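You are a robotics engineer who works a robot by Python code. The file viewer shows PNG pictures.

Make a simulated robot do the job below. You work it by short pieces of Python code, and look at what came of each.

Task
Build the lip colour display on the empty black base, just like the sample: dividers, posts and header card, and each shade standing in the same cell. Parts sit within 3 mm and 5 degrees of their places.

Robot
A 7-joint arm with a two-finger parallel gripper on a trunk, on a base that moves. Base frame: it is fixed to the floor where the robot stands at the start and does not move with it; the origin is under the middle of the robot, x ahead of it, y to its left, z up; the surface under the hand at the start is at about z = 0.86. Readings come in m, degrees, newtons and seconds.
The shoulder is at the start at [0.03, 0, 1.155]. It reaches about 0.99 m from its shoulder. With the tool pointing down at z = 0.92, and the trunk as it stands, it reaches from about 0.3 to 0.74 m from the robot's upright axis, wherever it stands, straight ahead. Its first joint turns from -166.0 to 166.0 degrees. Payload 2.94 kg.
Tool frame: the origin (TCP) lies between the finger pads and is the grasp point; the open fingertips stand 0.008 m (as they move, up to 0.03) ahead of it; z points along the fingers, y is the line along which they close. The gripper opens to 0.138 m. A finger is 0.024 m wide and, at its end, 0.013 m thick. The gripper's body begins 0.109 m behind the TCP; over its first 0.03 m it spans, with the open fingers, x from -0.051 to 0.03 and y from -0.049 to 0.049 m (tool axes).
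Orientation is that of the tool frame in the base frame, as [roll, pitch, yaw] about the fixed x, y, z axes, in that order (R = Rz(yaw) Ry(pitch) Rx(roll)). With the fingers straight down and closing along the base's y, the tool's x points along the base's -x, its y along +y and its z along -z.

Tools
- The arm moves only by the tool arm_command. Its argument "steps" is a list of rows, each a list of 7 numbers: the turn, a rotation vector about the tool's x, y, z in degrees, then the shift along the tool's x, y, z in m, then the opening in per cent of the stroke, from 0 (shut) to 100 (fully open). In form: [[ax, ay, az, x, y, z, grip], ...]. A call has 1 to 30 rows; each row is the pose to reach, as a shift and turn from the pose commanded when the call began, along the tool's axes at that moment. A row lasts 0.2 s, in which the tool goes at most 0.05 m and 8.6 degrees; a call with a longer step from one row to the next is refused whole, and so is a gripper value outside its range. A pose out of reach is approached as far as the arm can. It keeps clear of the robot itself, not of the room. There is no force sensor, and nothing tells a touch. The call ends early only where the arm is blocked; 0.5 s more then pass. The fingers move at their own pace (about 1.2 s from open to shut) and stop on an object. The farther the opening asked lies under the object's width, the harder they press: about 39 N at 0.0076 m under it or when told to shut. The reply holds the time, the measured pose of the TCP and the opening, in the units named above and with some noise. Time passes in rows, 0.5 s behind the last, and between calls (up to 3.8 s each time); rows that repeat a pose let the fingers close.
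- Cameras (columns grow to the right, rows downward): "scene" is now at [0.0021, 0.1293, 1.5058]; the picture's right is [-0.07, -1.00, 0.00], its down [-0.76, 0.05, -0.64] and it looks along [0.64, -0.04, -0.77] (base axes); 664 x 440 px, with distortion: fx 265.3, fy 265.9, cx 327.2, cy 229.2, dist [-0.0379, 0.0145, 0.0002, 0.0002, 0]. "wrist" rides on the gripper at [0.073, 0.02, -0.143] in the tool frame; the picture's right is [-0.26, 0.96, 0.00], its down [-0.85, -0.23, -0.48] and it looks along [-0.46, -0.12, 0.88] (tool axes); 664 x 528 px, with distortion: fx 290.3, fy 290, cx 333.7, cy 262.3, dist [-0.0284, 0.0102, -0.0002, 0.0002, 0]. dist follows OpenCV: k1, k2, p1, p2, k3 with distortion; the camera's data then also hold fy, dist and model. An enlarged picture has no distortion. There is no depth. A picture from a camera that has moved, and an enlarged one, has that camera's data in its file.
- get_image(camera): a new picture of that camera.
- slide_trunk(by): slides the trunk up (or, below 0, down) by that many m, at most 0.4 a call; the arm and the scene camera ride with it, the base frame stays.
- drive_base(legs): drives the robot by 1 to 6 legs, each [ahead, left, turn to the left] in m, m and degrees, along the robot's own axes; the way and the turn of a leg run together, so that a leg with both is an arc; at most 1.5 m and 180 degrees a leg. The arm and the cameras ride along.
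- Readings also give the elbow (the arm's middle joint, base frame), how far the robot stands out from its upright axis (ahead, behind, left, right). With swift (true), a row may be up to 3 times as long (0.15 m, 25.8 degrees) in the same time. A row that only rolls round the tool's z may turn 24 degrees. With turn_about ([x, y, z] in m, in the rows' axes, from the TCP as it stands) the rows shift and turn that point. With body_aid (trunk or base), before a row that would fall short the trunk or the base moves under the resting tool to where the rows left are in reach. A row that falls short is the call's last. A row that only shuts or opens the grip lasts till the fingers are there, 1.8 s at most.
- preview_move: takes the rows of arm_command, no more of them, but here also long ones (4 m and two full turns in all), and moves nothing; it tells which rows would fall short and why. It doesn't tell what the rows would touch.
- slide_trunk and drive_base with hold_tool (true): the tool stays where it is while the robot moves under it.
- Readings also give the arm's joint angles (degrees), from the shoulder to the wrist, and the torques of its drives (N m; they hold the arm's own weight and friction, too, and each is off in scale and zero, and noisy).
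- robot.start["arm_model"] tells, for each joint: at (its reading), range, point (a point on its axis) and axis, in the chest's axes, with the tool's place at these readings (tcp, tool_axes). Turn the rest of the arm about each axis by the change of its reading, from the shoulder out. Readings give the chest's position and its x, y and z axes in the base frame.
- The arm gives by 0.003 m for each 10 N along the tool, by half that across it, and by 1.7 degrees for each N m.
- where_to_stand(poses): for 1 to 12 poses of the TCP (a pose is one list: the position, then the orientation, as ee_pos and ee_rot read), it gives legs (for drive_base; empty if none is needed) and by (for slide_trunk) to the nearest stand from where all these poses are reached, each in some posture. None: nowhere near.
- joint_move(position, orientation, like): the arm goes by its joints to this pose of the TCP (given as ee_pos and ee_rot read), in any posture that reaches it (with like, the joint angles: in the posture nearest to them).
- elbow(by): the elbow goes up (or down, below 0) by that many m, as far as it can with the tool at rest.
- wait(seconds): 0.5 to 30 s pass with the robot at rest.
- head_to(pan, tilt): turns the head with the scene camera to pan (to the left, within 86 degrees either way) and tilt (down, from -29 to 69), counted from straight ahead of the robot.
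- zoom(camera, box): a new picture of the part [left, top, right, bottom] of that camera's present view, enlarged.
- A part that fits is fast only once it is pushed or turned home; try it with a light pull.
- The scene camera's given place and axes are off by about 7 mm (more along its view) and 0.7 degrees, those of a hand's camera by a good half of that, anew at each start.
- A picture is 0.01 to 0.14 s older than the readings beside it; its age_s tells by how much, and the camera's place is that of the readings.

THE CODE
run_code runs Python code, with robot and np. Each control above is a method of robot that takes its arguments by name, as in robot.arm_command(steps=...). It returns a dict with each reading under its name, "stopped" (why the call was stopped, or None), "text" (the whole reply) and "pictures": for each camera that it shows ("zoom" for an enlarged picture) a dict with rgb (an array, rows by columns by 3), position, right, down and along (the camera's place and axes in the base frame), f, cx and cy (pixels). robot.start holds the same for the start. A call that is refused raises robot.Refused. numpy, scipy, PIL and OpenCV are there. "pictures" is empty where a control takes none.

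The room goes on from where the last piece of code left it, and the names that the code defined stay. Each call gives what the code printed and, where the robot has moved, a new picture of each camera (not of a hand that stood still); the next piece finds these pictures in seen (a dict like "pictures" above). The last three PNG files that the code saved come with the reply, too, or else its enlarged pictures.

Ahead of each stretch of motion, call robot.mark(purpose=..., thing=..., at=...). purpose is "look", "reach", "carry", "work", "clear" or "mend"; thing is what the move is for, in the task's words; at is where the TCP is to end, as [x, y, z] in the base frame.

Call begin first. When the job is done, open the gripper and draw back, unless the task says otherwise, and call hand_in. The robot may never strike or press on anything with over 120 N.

Request:
begin()

```text
The code runs in /workdir/runs/start0.
time_s: 0.0
ee_pos: [0.3671, 0.2291, 1.1865]
ee_rot: [-180.0, -0.1, -180.0]
gripper_width: 0.1381
joint angles: [-33.8, 4.0, 0.4, 100.1, 0.0, 75.9, 34.3]
joint torques: [0.06, -11.95, 0.71, -7.6, 0.05, -0.12, -0.07]
elbow: [0.0787, 0.0343, 1.5101]
trunk travel left (down, up): [-0.375, 0.079]
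robot x, y, heading: [0.0007, 0.0007, -0.1]
stands out: [0.418, 0.283, 0.322, 0.283]
chest position: [0.0, -0.0003, 1.1539]
chest axes: [[1.0, 0.0, 0.0], [0.0, 1.0, 0.0], [0.0, 0.0, 1.0]]
head pan, tilt: [-4.0, 49.9]
at 0 s; pictures: scene, wrist
```

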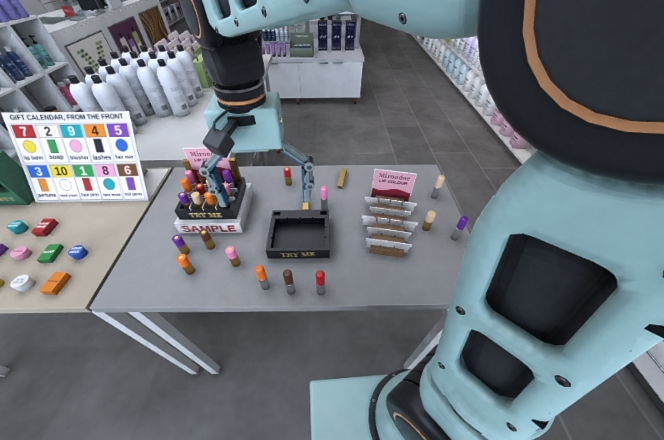

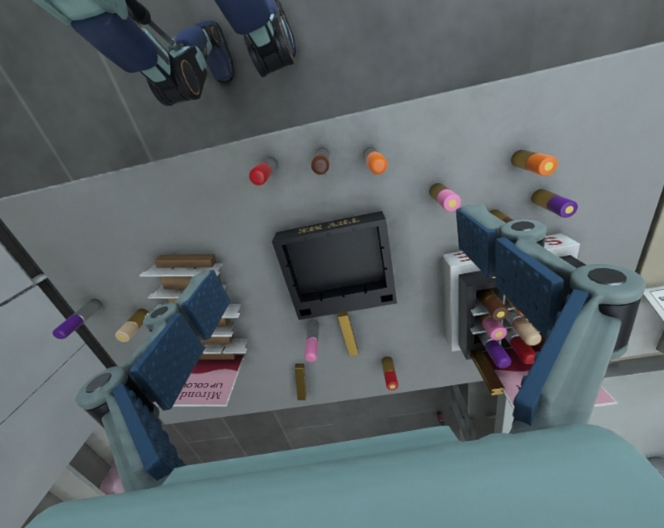

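```python
print(robot.start.keys())
print(robot.start['arm_model'])
for k,v in robot.start['pictures'].items():
    print(k,{a:(b if a!='rgb' else b.shape) for a,b in v.items()})
from PIL import Image
def sv(p,name):
    Image.fromarray(np.asarray(p['rgb']).astype(np.uint8)).save(name)
Z={}
def zm(cam,box,name):
    r=robot.zoom(camera=cam,box=box); p=r['pictures']['zoom']; Z[name]=p; sv(p,name+'.png'); return p
p=zm('scene',[160,130,280,250],'s_sample')
print({a:(b if a!='rgb' else b.shape) for a,b in p.items()})
p=zm('scene',[250,155,360,265],'s_base')
p=zm('scene',[350,155,480,265],'s_rack')
```

```text
dict_keys(['stopped', 'text', 'time_s', 'ee_pos', 'ee_rot', 'gripper_width', 'joint angles', 'joint torques', 'elbow', 'trunk travel left (down, up)', 'robot x, y, heading', 'stands out', 'chest position', 'chest axes', 'head pan, tilt', 'pictures', 'arm_model'])
{'at': [-33.85, 4.05, 0.42, 100.09, -0.03, 75.87, 34.29], 'range': [[-164.0, 164.0], [-84.0, 118.0], [-147.0, 147.0], [2.0, 147.0], [-164.0, 164.0], [-115.0, 115.0], [-172.0, 172.0]], 'point': [[0.03, 0.0, -0.14], [0.03, 0.0, 0.0], [0.0363, 0.0043, 0.1077], [0.0793, 0.0334, 0.3567], [0.176, 0.0992, 0.3625], [0.3667, 0.2292, 0.3044], [0.3667, 0.2292, 0.2344]], 'axis': [[0.0, 0.0, -1.0], [-0.557, 0.8305, 0.0], [0.0586, 0.0393, 0.9975], [-0.5631, 0.8264, 0.0005], [0.8013, 0.5461, -0.2442], [-0.5632, 0.8263, -0.0001], [0.0, -0.0001, -1.0]], 'slides': [False, False, False, False, False, False, False], 'tcp': [0.3667, 0.2292, 0.0324], 'tool_axes': [[-1.0, 0.0001, 0.0], [0.0001, 1.0, -0.0001], [0.0, -0.0001, -1.0]]}
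scene {'position': array([0.0021, 0.1293, 1.5058]), 'right': array([-0.0695, -0.9976,  0.    ]), 'down': array([-0.7631,  0.0532, -0.6441]), 'along': array([ 0.6425, -0.0448, -0.765 ]), 'f': 265.3, 'cx': 327.2, 'cy': 229.2, 'fy': 265.9, 'dist': array([-0.0379,  0.0145,  0.0002,  0.0002,  0.    ]), 'model': 'radial', 'age_s': 0.04, 'rgb': (440, 664, 3)}
wrist {'position': array([0.2935, 0.2484, 1.3302]), 'right': array([ 2.617e-01,  9.651e-01, -7.000e-04]), 'down': array([ 0.849 , -0.2298,  0.4756]), 'along': array([ 0.4589, -0.1252, -0.8796]), 'f': 290.3, 'cx': 333.7, 'cy': 262.3, 'fy': 290.0, 'dist': array([-0.0284,  0.0102, -0.0002,  0.0002,  0.    ]), 'model': 'radial', 'age_s': 0.022, 'rgb': (528, 664, 3)}
{'position': array([0.0021, 0.1293, 1.5058]), 'right': array([-0.0695, -0.9976,  0.    ]), 'down': array([-0.7631,  0.0532, -0.6441]), 'along': array([ 0.6425, -0.0448, -0.765 ]), 'f': 960.6, 'cx': 725.4, 'cy': 364.5, 'age_s': 0.04, 'rgb': (441, 664, 3)}
at 0 s; pictures: s_sample.png, s_base.png, s_rack.png
```

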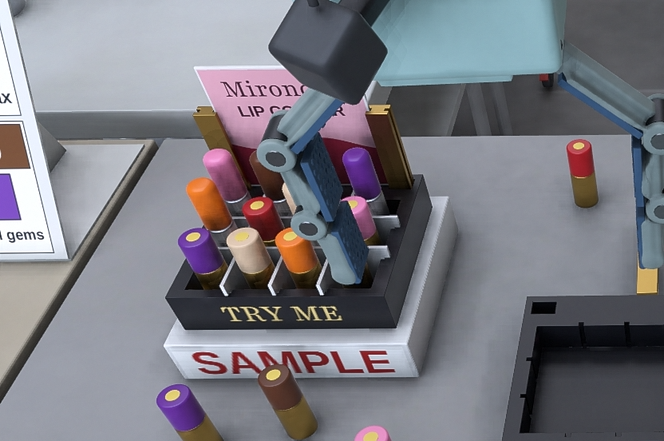

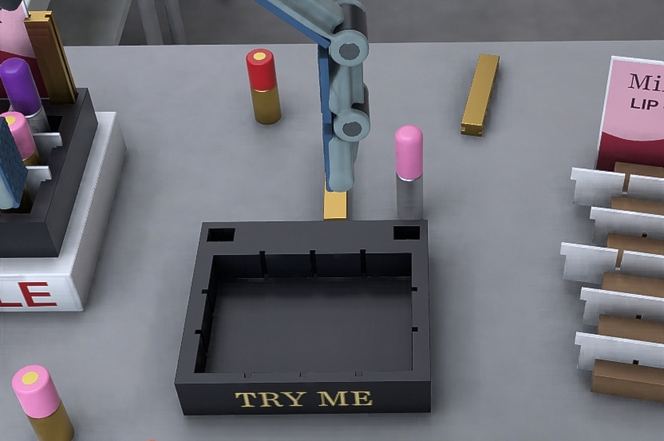

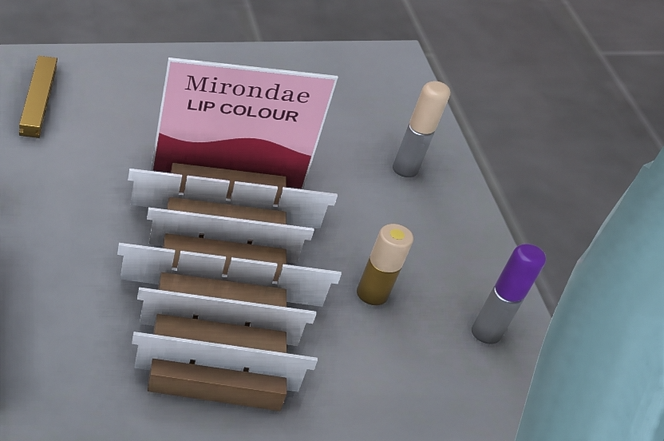

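```python
p=zm('wrist',[255,195,415,335],'w_base')
p=zm('wrist',[430,225,630,415],'w_sample')
p=zm('wrist',[120,240,270,415],'w_rack')
```

```text
at 0 s; pictures: w_base.png, w_sample.png, w_rack.png
```

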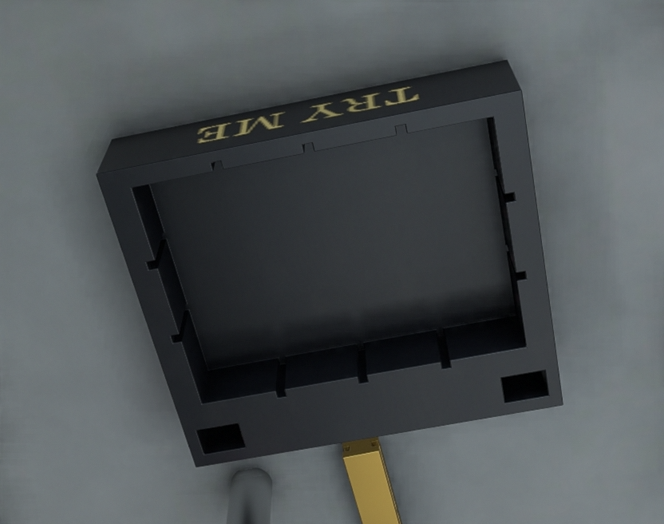

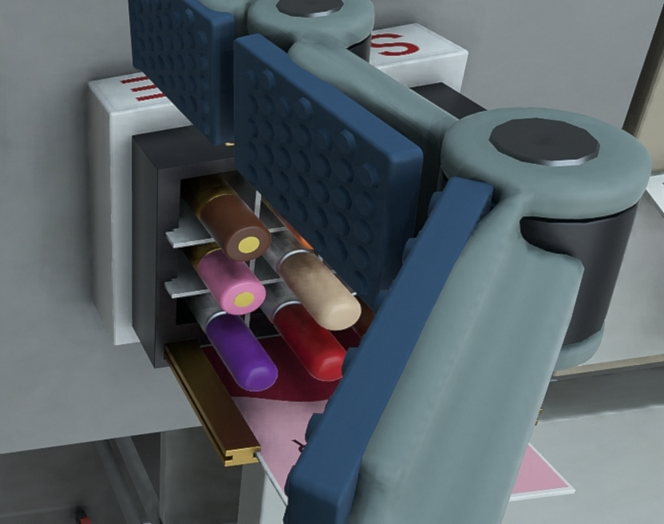

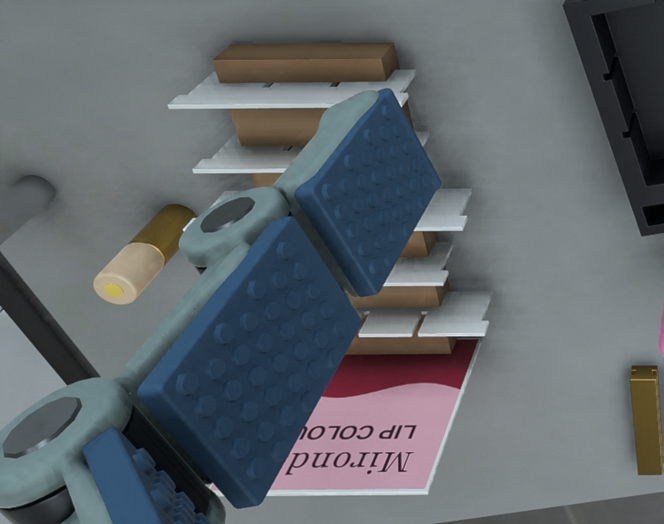

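```python
p=zm('wrist',[275,300,415,410],'w_posts')
p=zm('scene',[160,215,340,305],'s_front')
p=zm('scene',[355,185,425,260],'s_rack2')
```

```text
at 0 s; pictures: w_posts.png, s_front.png, s_rack2.png
```

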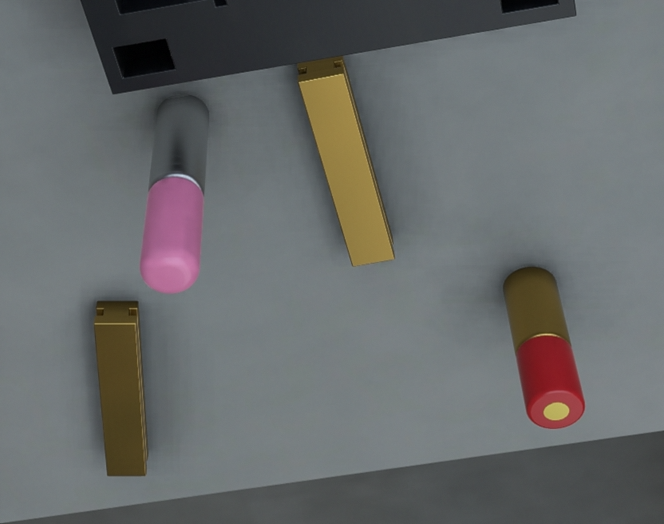

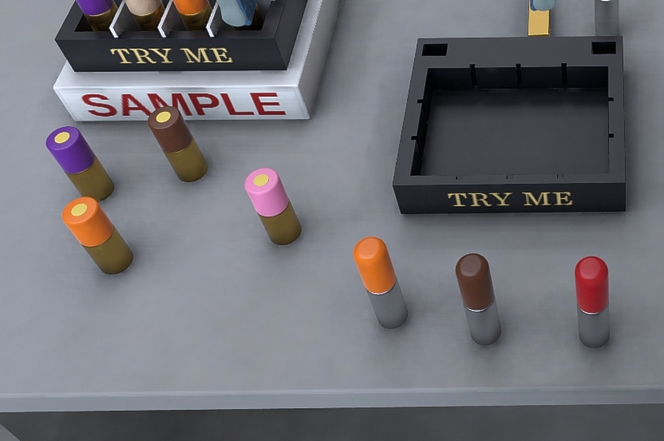

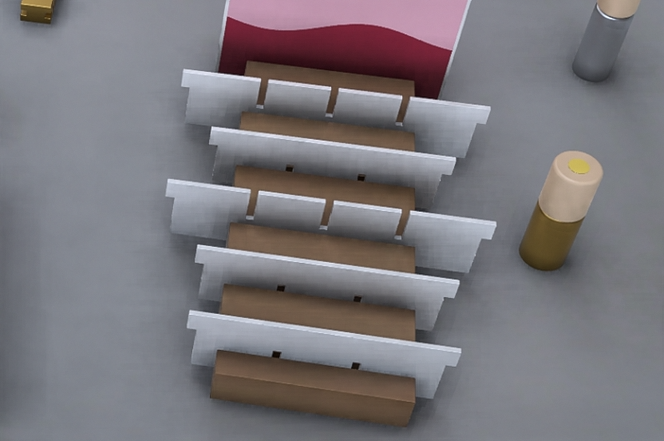

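```python
import cv2, pickle, copy
from scipy.spatial.transform import Rotation as Rot
from scipy.optimize import least_squares
np.set_printoptions(precision=4,suppress=True,linewidth=160)
def camR(p): 
    M=np.array([p['right'],p['down'],p['along']]).T
    U,S,Vt=np.linalg.svd(M); return U@Vt
def Kof(p): return np.array([[p['f'],0,p['cx']],[0,p.get('fy',p['f']),p['cy']],[0,0,1.]])
def ray(p,uv):
    uv=np.array(uv,float).reshape(-1,1,2)
    d=p.get('dist',None)
    n=cv2.undistortPoints(uv,Kof(p),None if d is None else np.array(d)).reshape(-1,2)
    v=np.c_[n,np.ones(len(n))]@camR(p).T
    v/=np.linalg.norm(v,axis=1)[:,None]
    return v[0] if len(v)==1 else v
def onz(p,uv,z):
    v=ray(p,uv); o=np.array(p['position'])
    if v.ndim==1: return o+v*(z-o[2])/v[2]
    return o+v*((z-o[2])/v[:,2])[:,None]
def proj(p,X):
    X=np.array(X,float); one=X.ndim==1; X=X.reshape(-1,3)
    c=(X-np.array(p['position']))@camR(p); n=c[:,:2]/c[:,2:]
    d=p.get('dist',None)
    if d is not None:
        r2=(n**2).sum(1); k=1+d[0]*r2+d[1]*r2**2+d[4]*r2**3
        x,y=n[:,0],n[:,1]
        n=np.c_[x*k+2*d[2]*x*y+d[3]*(r2+2*x*x), y*k+d[2]*(r2+2*y*y)+2*d[3]*x*y]
    uv=n*[p['f'],p.get('fy',p['f'])]+[p['cx'],p['cy']]
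    return uv[0] if one else uv
def tri(obs):
    A=np.zeros((3,3));b=np.zeros(3)
    for p,uv in obs:
        v=ray(p,uv);M=np.eye(3)-np.outer(v,v);A+=M;b+=M@np.array(p['position'])
    X=np.linalg.solve(A,b)
    return X,[np.linalg.norm(np.cross(X-p['position'],ray(p,uv))) for p,uv in obs]
for n,a,b in [('FL',(175,383),(522,90)),('FR',(431,380),(97,175)),('BR',(427,219),(196,466)),('BL',(202,222),(563,404)),('FLb',(183,414),(508,60)),('FRb',(431,412),(112,139))]:
    print(n,tri([(Z['s_base'],a),(Z['w_base'],b)]))
print('card TL',tri([(Z['s_rack'],(168,59)),(Z['w_rack'],(428,494))]))
print('red top',tri([(Z['s_base'],(260,56)),(Z['w_posts'],(556,411))]))
print('nude top',tri([(Z['s_rack'],(397,234)),(Z['w_rack'],(114,290))]))
print('div0 R',tri([(Z['s_rack2'],(461,350)),(Z['w_rack'],(168,107))]))
print('div4 L',tri([(Z['s_rack2'],(182,71)),(Z['w_rack'],(486,335))]))
for i in range(4):
    r=robot.get_image(camera='wrist'); p=r['pictures']['wrist']; print(r.keys() if i==0 else '',p['position'],p['right'],p['along'],r.get('ee_pos'),r.get('time_s'))
```

```text
FL (array([0.4935, 0.2897, 0.8316]), [np.float64(0.0026819002426308135), np.float64(0.002681900242630963)])
FR (array([0.4696, 0.0875, 0.8552]), [np.float64(0.0030869391420162593), np.float64(0.0030869391420161227)])
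BR (array([0.6522, 0.0762, 0.8471]), [np.float64(0.007042268715414392), np.float64(0.0070422687154144264)])
BL (array([0.7188, 0.2861, 0.7835]), [np.float64(0.002751958714605601), np.float64(0.002751958714605743)])
FLb (array([0.4907, 0.2894, 0.793 ]), [np.float64(0.002200519231757455), np.float64(0.002200519231757437)])
FRb (array([0.4689, 0.0874, 0.8127]), [np.float64(0.002763868493665487), np.float64(0.0027638684936653578)])
card TL (array([ 0.718 , -0.0792,  0.9692]), [np.float64(0.012074819564051254), np.float64(0.01207481956405122)])
red top (array([0.8993, 0.2303, 0.8498]), [np.float64(0.012066634719119663), np.float64(0.012066634719119741)])
nude top (array([ 0.5542, -0.2401,  0.9119]), [np.float64(0.008982585567685374), np.float64(0.008982585567685226)])
div0 R (array([ 0.4558, -0.1562,  0.8836]), [np.float64(0.006618843447475143), np.float64(0.006618843447475153)])
div4 L (array([ 0.6892, -0.0539,  0.8691]), [np.float64(0.010334563099590174), np.float64(0.010334563099590254)])
dict_keys(['stopped', 'text', 'taken', 'pictures']) [0.2935 0.2484 1.3302] [ 0.2617  0.9651 -0.0007] [ 0.4589 -0.1252 -0.8796] None None
 [0.2935 0.2484 1.3302] [ 0.2617  0.9651 -0.0007] [ 0.4589 -0.1252 -0.8796] None None
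 [0.2935 0.2484 1.3302] [ 0.2617  0.9651 -0.0007] [ 0.4589 -0.1252 -0.8796] None None
 [0.2935 0.2484 1.3302] [ 0.2617  0.9651 -0.0007] [ 0.4589 -0.1252 -0.8796] None None
at 0 s; pictures: none, as the robot has not moved
```

```python
zt=0.86
print('base bottom FL',onz(Z['s_base'],(183,414),zt),onz(Z['w_base'],(508,60),zt))
print('base bottom FR',onz(Z['s_base'],(431,412),zt),onz(Z['w_base'],(112,139),zt))
for h in (0.89,0.895,0.9):
  print(h)
  for n,a,b in [('FL',(175,383),(522,90)),('FR',(431,380),(97,175)),('BR',(427,219),(196,466)),('BL',(202,222),(563,404))]:
    print(n,onz(Z['s_base'],a,h),onz(Z['w_base'],b,h))
print('rack front', onz(Z['s_rack2'],(210,398),zt),onz(Z['s_rack2'],(406,427),zt), onz(Z['w_rack'],(392,42),zt),onz(Z['w_rack'],(233,42),zt))
for n,k,uv in [('purpleG','s_front',(95,185)),('brownG','s_front',(190,167)),('orangeG','s_front',(115,259)),('pinkG','s_front',(284,230)),('orangeS','s_front',(392,315)),('brownS','s_front',(485,332)),('redS','s_front',(594,334)),('redG','s_base',(267,114)),('nudeS','s_rack',(407,166)),('nudeG','s_rack',(373,292)),('purpleS','s_rack',(488,331)),('pinkS','w_posts',(182,120)),('redG','w_posts',(529,291))]:
    print(n,onz(Z[k],uv,zt))
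for uv in [(299,64),(343,58),(96,302),(137,302)]: print(onz(Z['w_posts'],uv,zt))
for uv in [(300,81),(346,73),(352,265),(394,260),(95,324),(136,324),(107,475),(146,475)]: print(onz(Z['w_posts'],uv,zt+0.012))
```

```text
base bottom FL [0.4457 0.2726 0.86  ] [0.4653 0.286  0.86  ]
base bottom FR [0.4348 0.0921 0.86  ] [0.4546 0.1    0.86  ]
0.89
FL [0.452  0.2736 0.89  ] [0.469 0.287 0.89 ]
FR [0.442  0.0918 0.89  ] [0.4588 0.0969 0.89  ]
BR [0.6017 0.083  0.89  ] [0.6274 0.087  0.89  ]
BL [0.611  0.2645 0.89  ] [0.6379 0.2772 0.89  ]
0.895
FL [0.4484 0.2724 0.895 ] [0.467  0.2865 0.895 ]
FR [0.4384 0.0921 0.895 ] [0.457  0.0986 0.895 ]
BR [0.5968 0.0833 0.895 ] [0.6236 0.0889 0.895 ]
BL [0.606  0.2634 0.895 ] [0.634  0.2769 0.895 ]
0.9
FL [0.4447 0.2712 0.9   ] [0.465  0.2861 0.9   ]
FR [0.4348 0.0924 0.9   ] [0.4551 0.1003 0.9   ]
BR [0.592  0.0837 0.9   ] [0.6198 0.0907 0.9   ]
BL [0.6011 0.2623 0.9   ] [0.63   0.2765 0.9   ]
rack front [ 0.4447 -0.027   0.86  ] [ 0.4205 -0.1214  0.86  ] [ 0.4653 -0.0244  0.86  ] [ 0.4396 -0.1193  0.86  ]
purpleG [0.4907 0.5242 0.86  ]
brownG [0.5039 0.4505 0.86  ]
orangeG [0.4181 0.4893 0.86  ]
pinkG [0.4358 0.3631 0.86  ]
orangeS [0.355  0.2719 0.86  ]
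brownS [0.3364 0.2029 0.86  ]
redS [0.3293 0.1235 0.86  ]
redG [0.7774 0.2196 0.86  ]
nudeS [ 0.6716 -0.3014  0.86  ]
nudeG [ 0.5282 -0.2251  0.86  ]
purpleS [ 0.4827 -0.3023  0.86  ]
pinkS [0.6727 0.1009 0.86  ]
redG [0.8176 0.2308 0.86  ]
[0.656 0.159 0.86 ]
[0.6578 0.1782 0.86  ]
[0.7703 0.0274 0.86  ]
[0.7755 0.0465 0.86  ]
[0.6556 0.1594 0.872 ]
[0.6566 0.1793 0.872 ]
[0.7663 0.1552 0.872 ]
[0.7682 0.1747 0.872 ]
[0.772  0.0278 0.872 ]
[0.7771 0.0467 0.872 ]
[ 0.8782 -0.0019  0.872 ]
[0.8835 0.0175 0.872 ]
at 0 s; pictures: none, as the robot has not moved
```

```python
import time
R0=np.diag([-1.,1,-1])
def Rz(a): return Rot.from_euler('z',a,degrees=True).as_matrix()
def Ry(a): return Rot.from_euler('y',a,degrees=True).as_matrix()
def Rx(a): return Rot.from_euler('x',a,degrees=True).as_matrix()
def Rd(psi): return Rz(psi)@R0
def Rr(r): return Rot.from_euler('xyz',r['ee_rot'],degrees=True).as_matrix()
class S: pass
S.p=np.array([0.3667,0.2290,1.1864]); S.R=R0.copy(); S.g=100.; S.last=robot.start; S.log=[]
def G(w): return float(np.clip(w/0.138*100,0,100))
def plan(wps,v=0.04,w=7.5,hold=0,ease=True,blend=0.0,nmin=1):
    # wps: list of (pos,R,grip); flowing path through them
    P=[S.p]+[np.array(a[0],float) for a in wps]; Rs=[S.R]+[a[1] for a in wps]; g=[S.g]+[a[2] for a in wps]
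    vs=[(a[3] if len(a)>3 else v) for a in wps]
    T=[0]
    for i in range(len(wps)):
        ang=np.degrees(np.linalg.norm(Rot.from_matrix(Rs[i].T@Rs[i+1]).as_rotvec()))
        T.append(T[-1]+max(np.linalg.norm(P[i+1]-P[i])/vs[i],ang/w,1e-3))
    T=np.array(T); tot=T[-1]
    ramp=min(1.5,tot) if ease else 0
    n=max(nmin,int(np.ceil(tot+ramp)))
    t=np.arange(1,n+1)/n*(tot+ramp)
    if ramp>0:
        s=np.where(t<ramp,t**2/(2*ramp),np.where(t>tot,tot-(tot+ramp-t)**2/(2*ramp),t-ramp/2))
    else: s=t
    def at(x):
        x=min(max(x,0),tot)
        i=min(np.searchsorted(T,x,side='right')-1,len(wps)-1); u=(x-T[i])/(T[i+1]-T[i])
        rv=Rot.from_matrix(Rs[i].T@Rs[i+1]).as_rotvec()
        return P[i]+(P[i+1]-P[i])*u, Rs[i]@Rot.from_rotvec(rv*u).as_matrix(), g[i]+(g[i+1]-g[i])*u
    out=[at(x) for x in s]
    out[-1]=(P[-1],Rs[-1],g[-1])
    out+= [out[-1]]*hold
    return out
def torows(poses):
    return [[*np.degrees(Rot.from_matrix(S.R.T@R).as_rotvec()).tolist(),*(S.R.T@(p-S.p)).tolist(),float(g)] for p,R,g in poses]
def report(r):
    e=np.array(r['ee_pos'])-S.p; a=np.degrees(Rot.from_matrix(Rr(r)@S.R.T).as_rotvec())
    print('t',r['time_s'],'pos',r['ee_pos'],'err mm',np.round(e*1000,1),'rot err',np.round(a,2),'w',r['gripper_width'],'stop',r['stopped'],'\n   q',r['joint angles'],'tau',r['joint torques'],'chest',r['chest position'])
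def run(poses,**kw):
    while poses:
        ch,poses=poses[:30],poses[30:]
        r=robot.arm_command(steps=torows(ch),**kw)
        S.p,S.R,S.g=ch[-1][0].copy(),ch[-1][1].copy(),ch[-1][2]; S.last=r
        S.log.append(dict(p=S.p.copy(),R=S.R.copy(),g=S.g,r=r))
        report(r)
        if r['stopped']: print(r['text']); break
    return r
def go(wps,**kw): return run(plan(wps,**kw))
def prev(wps,**kw):
    r=robot.preview_move(steps=torows(plan(wps,**kw))[:30]); print(r['text'])
prev([((0.53,0.14,1.04),Rd(35),100),((0.56,-0.09,1.0),Rd(75),20),((0.56,-0.09,0.92),Rd(75),20)])
# more start views for the later calibration
zm('wrist',[240,135,400,200],'w_front'); zm('wrist',[420,135,590,230],'w_left'); zm('wrist',[40,280,160,360],'w_right')
```

```text
every row is in reach
at 0 s; pictures: scene, wrist, w_front.png, w_left.png, w_right.png
```

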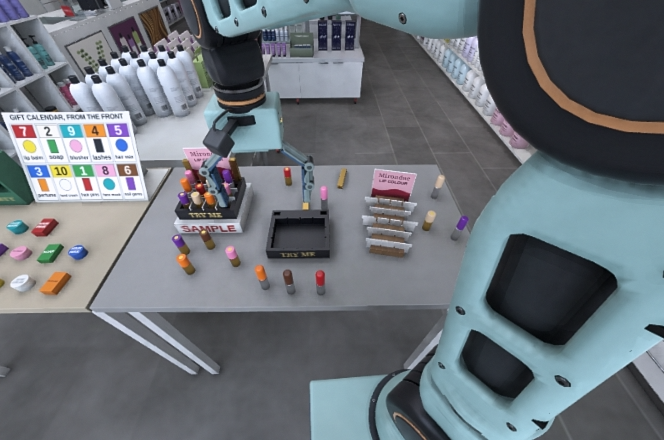

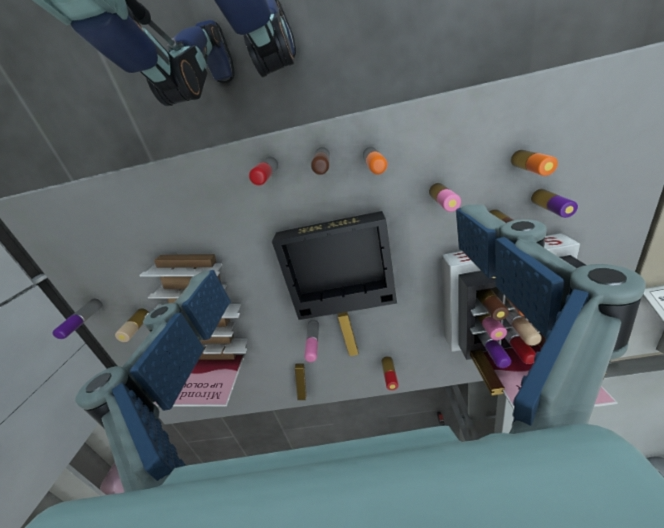

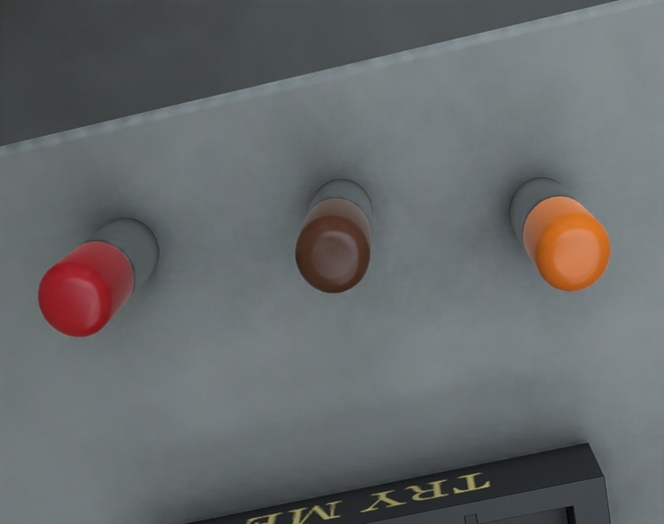

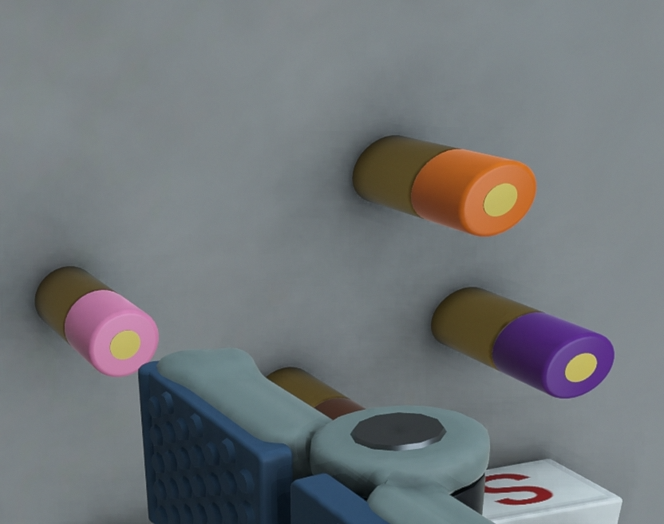

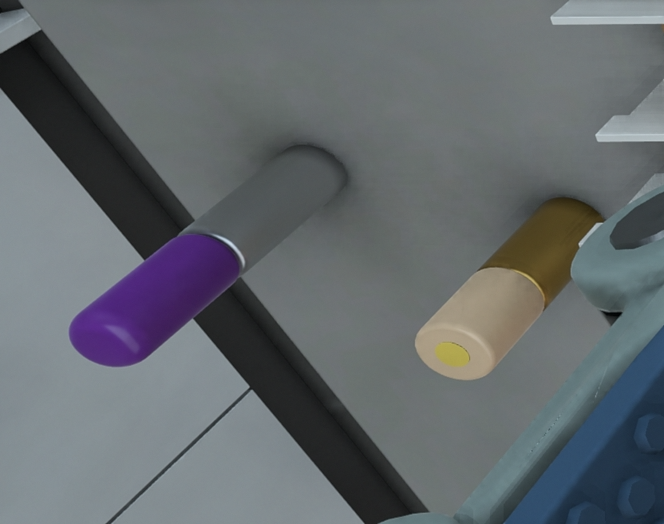

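```python
V={}
def mosaic(cam,name,zf=4,region=None):
    W,H=(664,528) if cam=='wrist' else (664,440)
    l,t,rr,b=region or (0,0,W,H)
    tw,th=W/zf,H/zf
    nx=int(np.ceil((rr-l-tw)/(tw*0.92)))+1 if rr-l>tw else 1; ny=int(np.ceil((b-t-th)/(th*0.92)))+1 if b-t>th else 1
    tiles=[]
    for y in np.linspace(t,max(t,b-th),ny):
        for x in np.linspace(l,max(l,rr-tw),nx):
            tiles.append(robot.zoom(camera=cam,box=[int(round(x)),int(round(y)),int(round(x+tw)),int(round(y+th))])['pictures']['zoom'])
    F=(290. if cam=='wrist' else 265.)*zf
    ext=np.array([[-p['cx']/p['f'],-p['cy']/p['f'],(p['rgb'].shape[1]-1-p['cx'])/p['f'],(p['rgb'].shape[0]-1-p['cy'])/p['f']] for p in tiles])
    x0,y0,x1,y1=ext[:,0].min(),ext[:,1].min(),ext[:,2].max(),ext[:,3].max()
    cx,cy=float(np.round(-x0*F)),float(np.round(-y0*F)); w,h=int((x1-x0)*F),int((y1-y0)*F)
    acc=np.zeros((h,w,3),np.float32); ws=np.zeros((h,w),np.float32)
    for p in tiles:
        s=F/p['f']; M=np.array([[s,0,cx-s*p['cx']],[0,s,cy-s*p['cy']]])
        hh,ww=p['rgb'].shape[:2]
        wt=np.minimum.outer(np.minimum(np.arange(hh),np.arange(hh)[::-1]),np.minimum(np.arange(ww),np.arange(ww)[::-1])).astype(np.float32); wt=np.clip(wt-1,0,15)
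        im=cv2.warpAffine(np.asarray(p['rgb']).astype(np.float32),M,(w,h),flags=cv2.INTER_CUBIC); wt=cv2.warpAffine(wt,M,(w,h))
        acc+=im*wt[...,None]; ws+=wt
    rgb=np.clip(acc/np.maximum(ws,1e-6)[...,None],0,255).astype(np.uint8)
    p=tiles[0]
    V[name]=dict(rgb=rgb,position=np.array(p['position']),right=p['right'],down=p['down'],along=p['along'],f=F,cx=cx,cy=cy,cam=cam,r={k:v for k,v in S.last.items() if k!='pictures'},cp=S.p.copy(),cR=S.R.copy())
    return V[name]
def crop(name,box=None,out=None,size=1000,gam=1.0,pts=None,lines=None,grid=True):
    p=V[name] if isinstance(name,str) else name; im=np.asarray(p['rgb'])
    if box is None: box=(0,0,im.shape[1],im.shape[0])
    l,t,r,b=[int(round(a)) for a in box]; s=size/max(r-l,b-t)
    if s<1: im=cv2.GaussianBlur(im,(0,0),0.4/s)
    M=np.array([[s,0,-l*s],[0,s,-t*s]])
    o=cv2.warpAffine(im,M,(int((r-l)*s),int((b-t)*s)),flags=cv2.INTER_CUBIC)
    if gam!=1: o=(255*(o/255.)**gam).astype(np.uint8)
    o=np.ascontiguousarray(o)
    if grid:
        st=[a for a in (5,10,20,50,100,200,500) if a*s>=55][0]
        for x in range(-(-l//st)*st,r,st):
            X=int(round((x-l)*s)); cv2.line(o,(X,0),(X,8),(255,255,0),1); cv2.putText(o,str(x),(X-14,20),0,0.38,(255,255,0),1,cv2.LINE_AA)
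        for y in range(-(-t//st)*st,b,st):
            Y=int(round((y-t)*s)); cv2.line(o,(0,Y),(8,Y),(255,255,0),1); cv2.putText(o,str(y),(10,Y+4),0,0.38,(255,255,0),1,cv2.LINE_AA)
    f=lambda q:(int(round((q[0]-l)*s*16)),int(round((q[1]-t)*s*16)))
    for L in (lines or []):
        col=L[2] if len(L)>2 else (0,255,0)
        cv2.line(o,f(L[0]),f(L[1]),col,1,cv2.LINE_AA,4)
    for q in (pts if pts is not None else []): cv2.circle(o,f(q),40,(255,0,0),1,cv2.LINE_AA,4)
    if out is not False: Image.fromarray(o).save(out or 'crop.png')
    print('crop',out,'origin',l,t,'scale',round(s,4))
    return o
t0=time.time(); mosaic('wrist','w0'); mosaic('scene','s0',zf=5,region=(140,130,490,320)); print(time.time()-t0)
crop('w0',out='a.png',size=1300); crop('s0',out='b.png',size=1400)
```

```text
37.547916650772095
crop a.png origin 0 0 scale 0.4795
crop b.png origin 0 0 scale 0.7874
at 0 s; pictures: a.png, b.png
```

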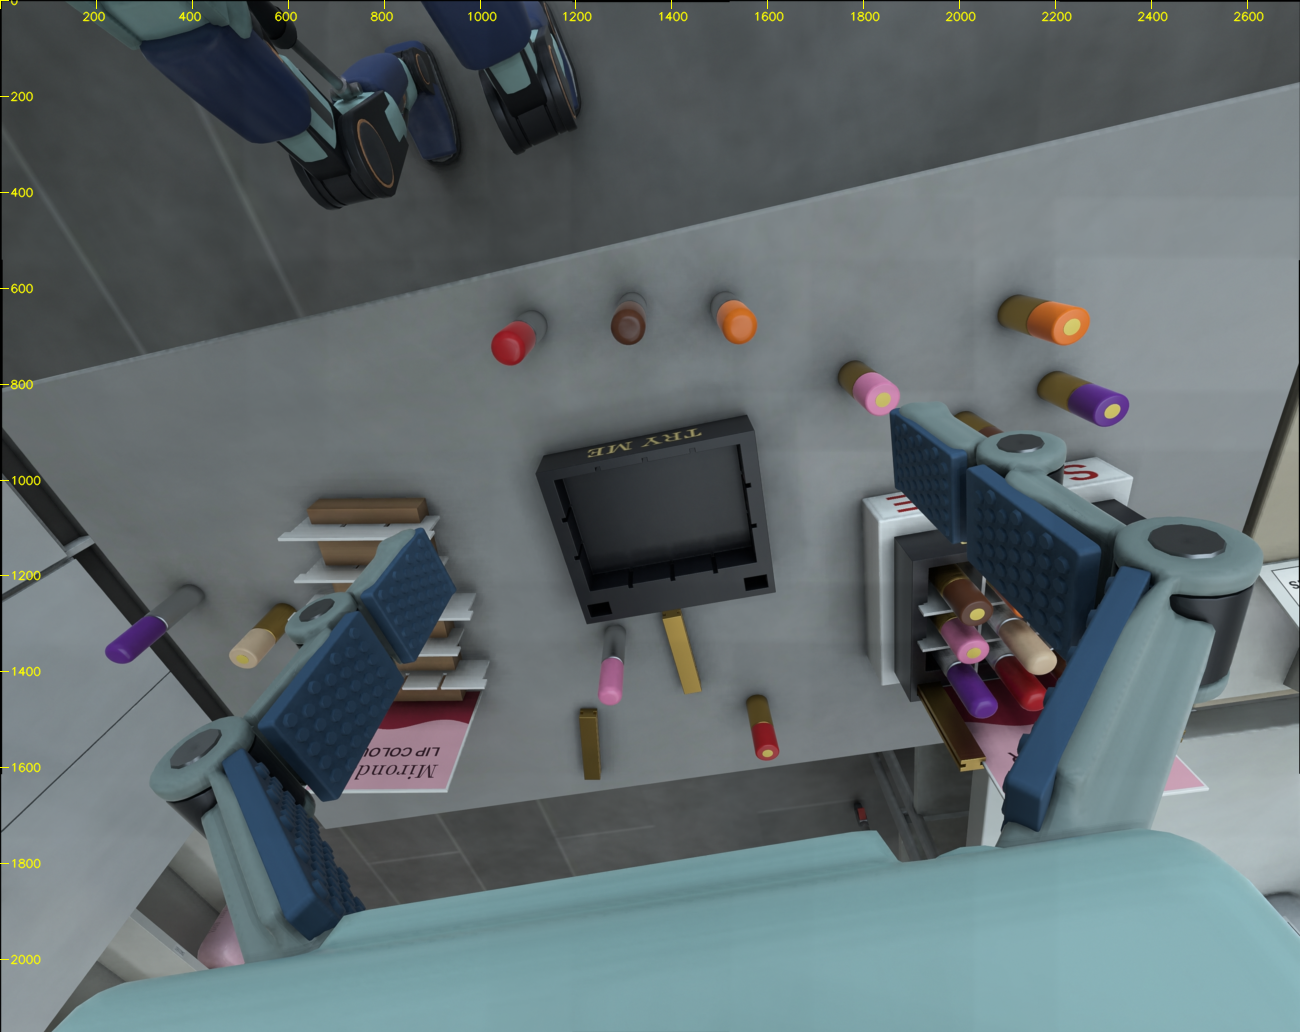

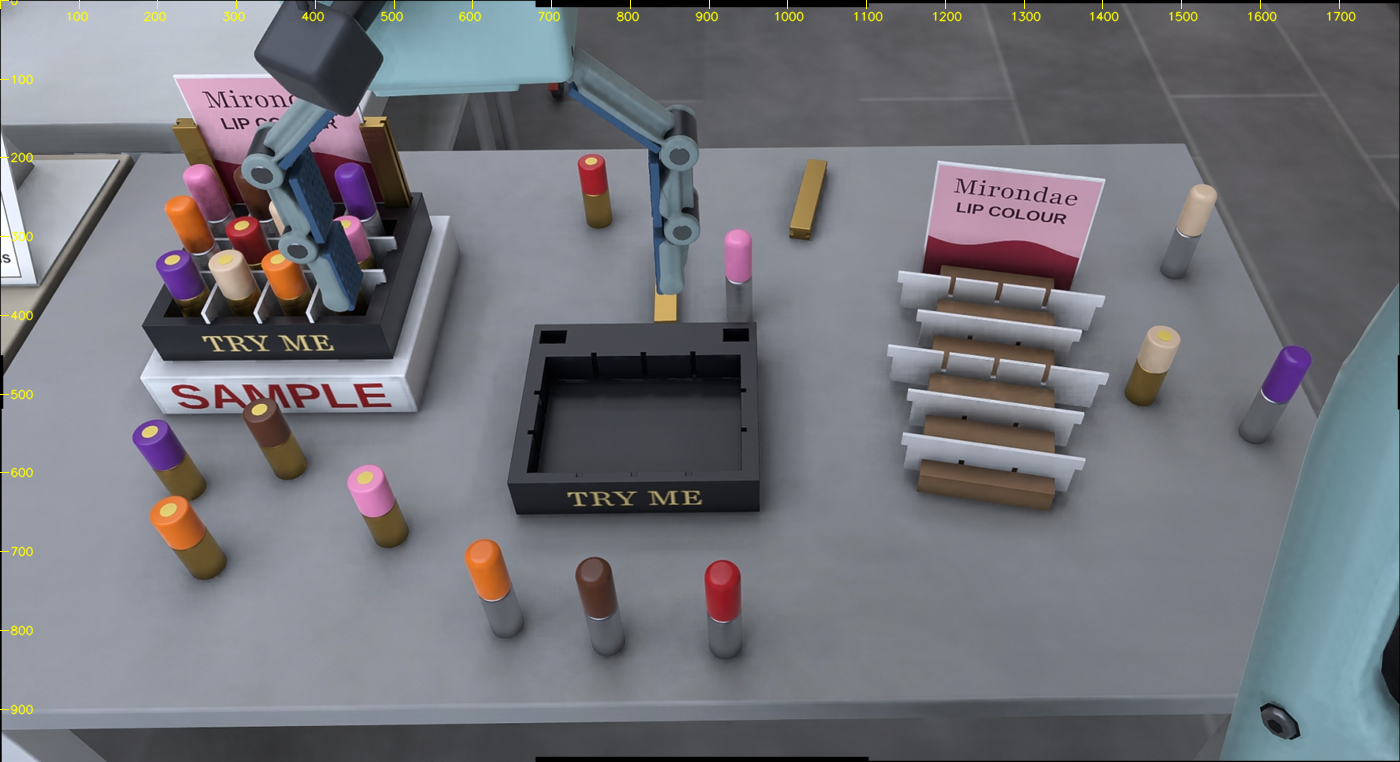

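```python
robot.mark(purpose='reach',thing='long divider',at=[0.56,-0.09,0.92])
r=go([((0.52,0.15,1.04),Rd(35),100)])
print(r['text'])
mosaic('wrist','w1'); mosaic('scene','s1',zf=5,region=(140,130,490,320))
crop('w1',out='a.png',size=1300); crop('s1',out='b.png',size=1400)
```

```text
t 2.1 pos [0.5204, 0.1497, 1.0411] err mm [ 0.4 -0.3  1.1] rot err [ 0.02  0.14 -0.  ] w 0.1381 stop None 
   q [-17.5, 27.1, -0.7, 93.2, 0.4, 59.9, -18.2] tau [-0.17, -18.47, 0.64, -6.92, -0.04, -0.11, -0.11] chest [-0.0001, -0.0003, 1.1539]
time_s: 2.1
ee_pos: [0.5204, 0.1497, 1.0411]
ee_rot: [179.9, -0.1, -145.0]
gripper_width: 0.1381
joint angles: [-17.5, 27.1, -0.7, 93.2, 0.4, 59.9, -18.2]
joint torques: [-0.17, -18.47, 0.64, -6.92, -0.04, -0.11, -0.11]
elbow: [0.2172, 0.0582, 1.4588]
joints allow a turn about the tool's z of: [230.0, -200.0]
trunk travel left (down, up): [-0.375, 0.079]
robot x, y, heading: [0.0007, 0.0007, -0.1]
stands out: [0.579, 0.283, 0.283, 0.283]
chest position: [-0.0001, -0.0003, 1.1539]
chest axes: [[1.0, 0.0, 0.0001], [0.0, 1.0, 0.0], [-0.0001, 0.0, 1.0]]
head pan, tilt: [-4.0, 49.9]
crop a.png origin 0 0 scale 0.4795
crop b.png origin 0 0 scale 0.7874
at 2 s; pictures: scene, wrist, a.png, b.png
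```

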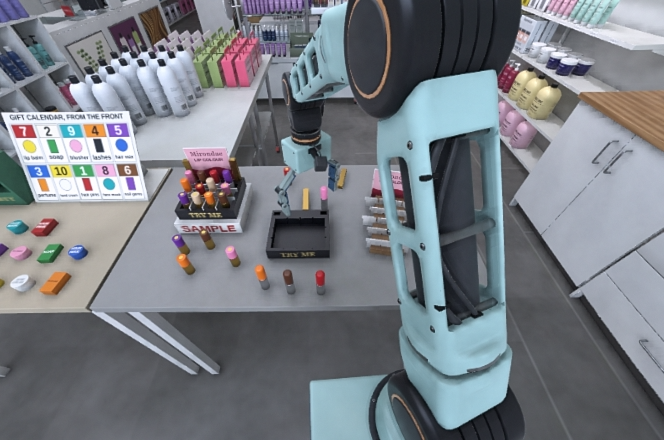

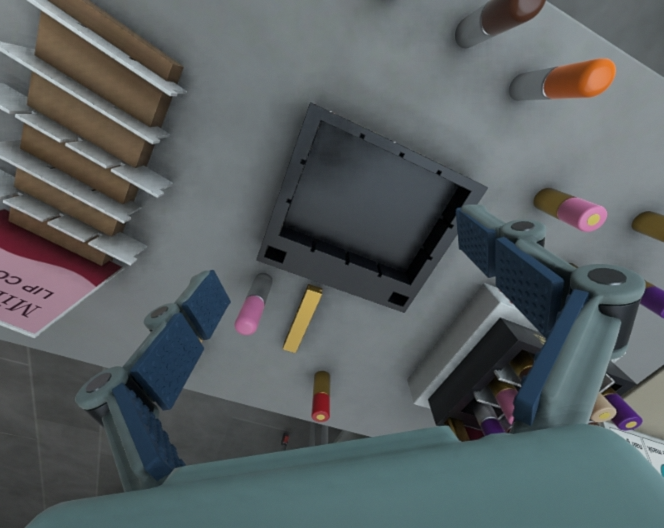

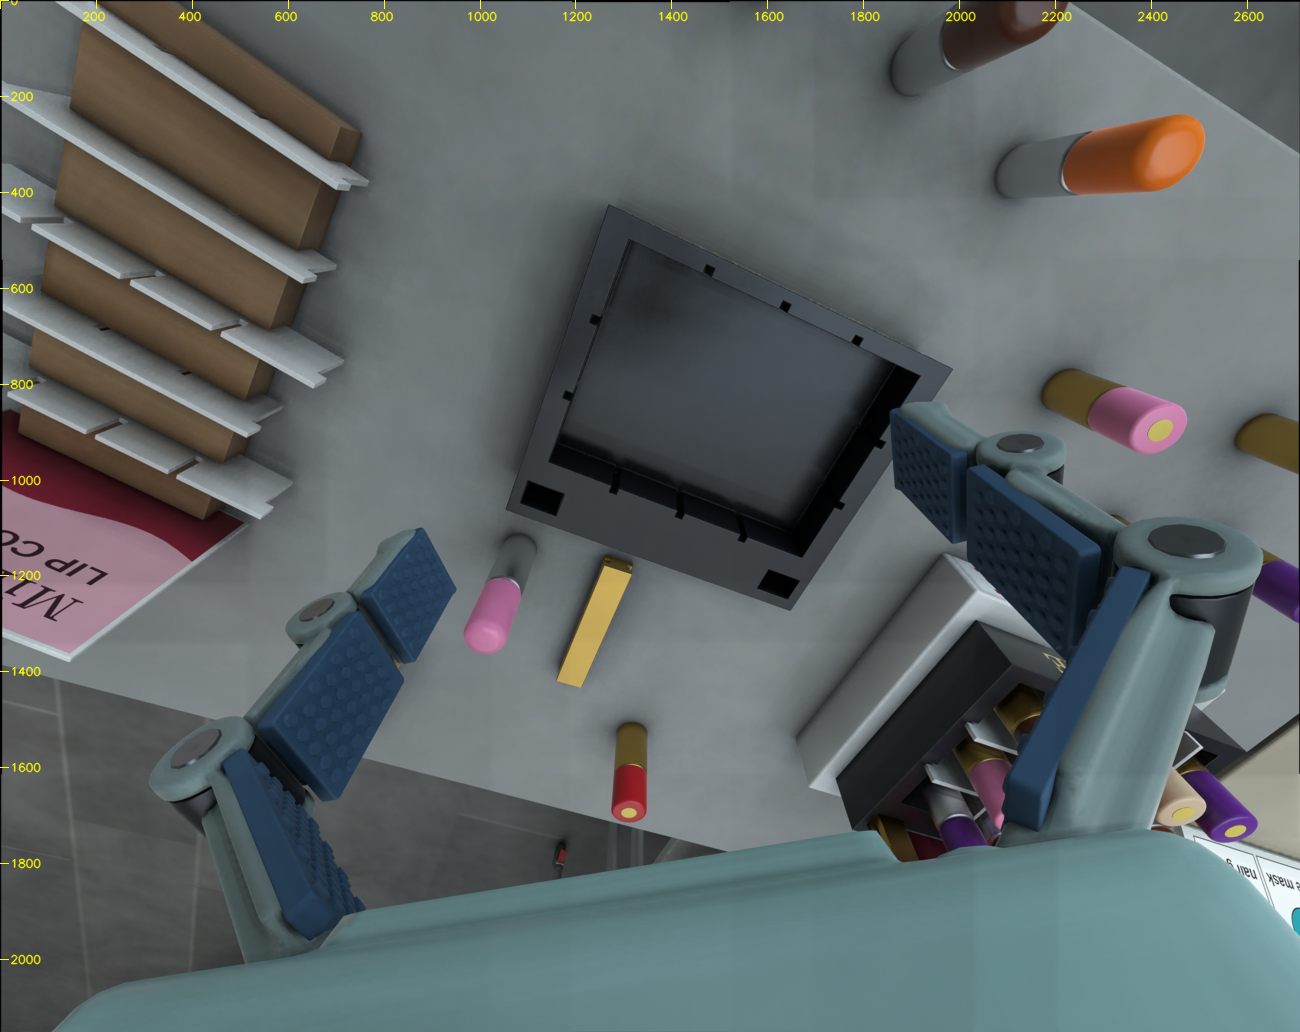

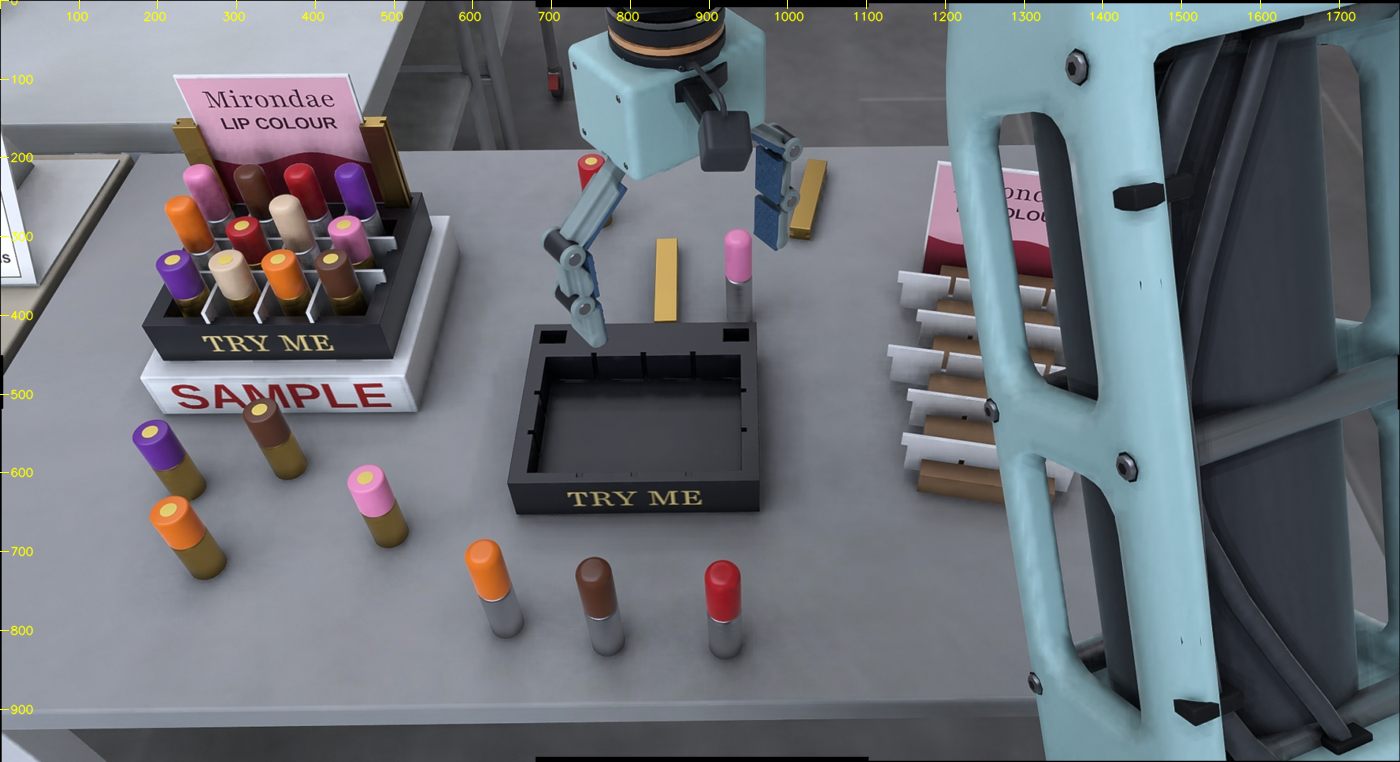

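```python
crop('w1',(1020,390,2020,1300),out='a.png',size=1200,gam=0.6)
crop('w0',(1090,830,1660,1330),out='b.png',size=1140,gam=0.6)
p=robot.zoom(camera='scene',box=[168,140,262,240])['pictures']['zoom']; Z['sample']=p
crop(p,out='c.png',size=1200,gam=0.8)
```

```text
crop a.png origin 1020 390 scale 1.2
crop b.png origin 1090 830 scale 2.0
crop c.png origin 0 0 scale 1.8072
at 2 s; pictures: a.png, b.png, c.png
```

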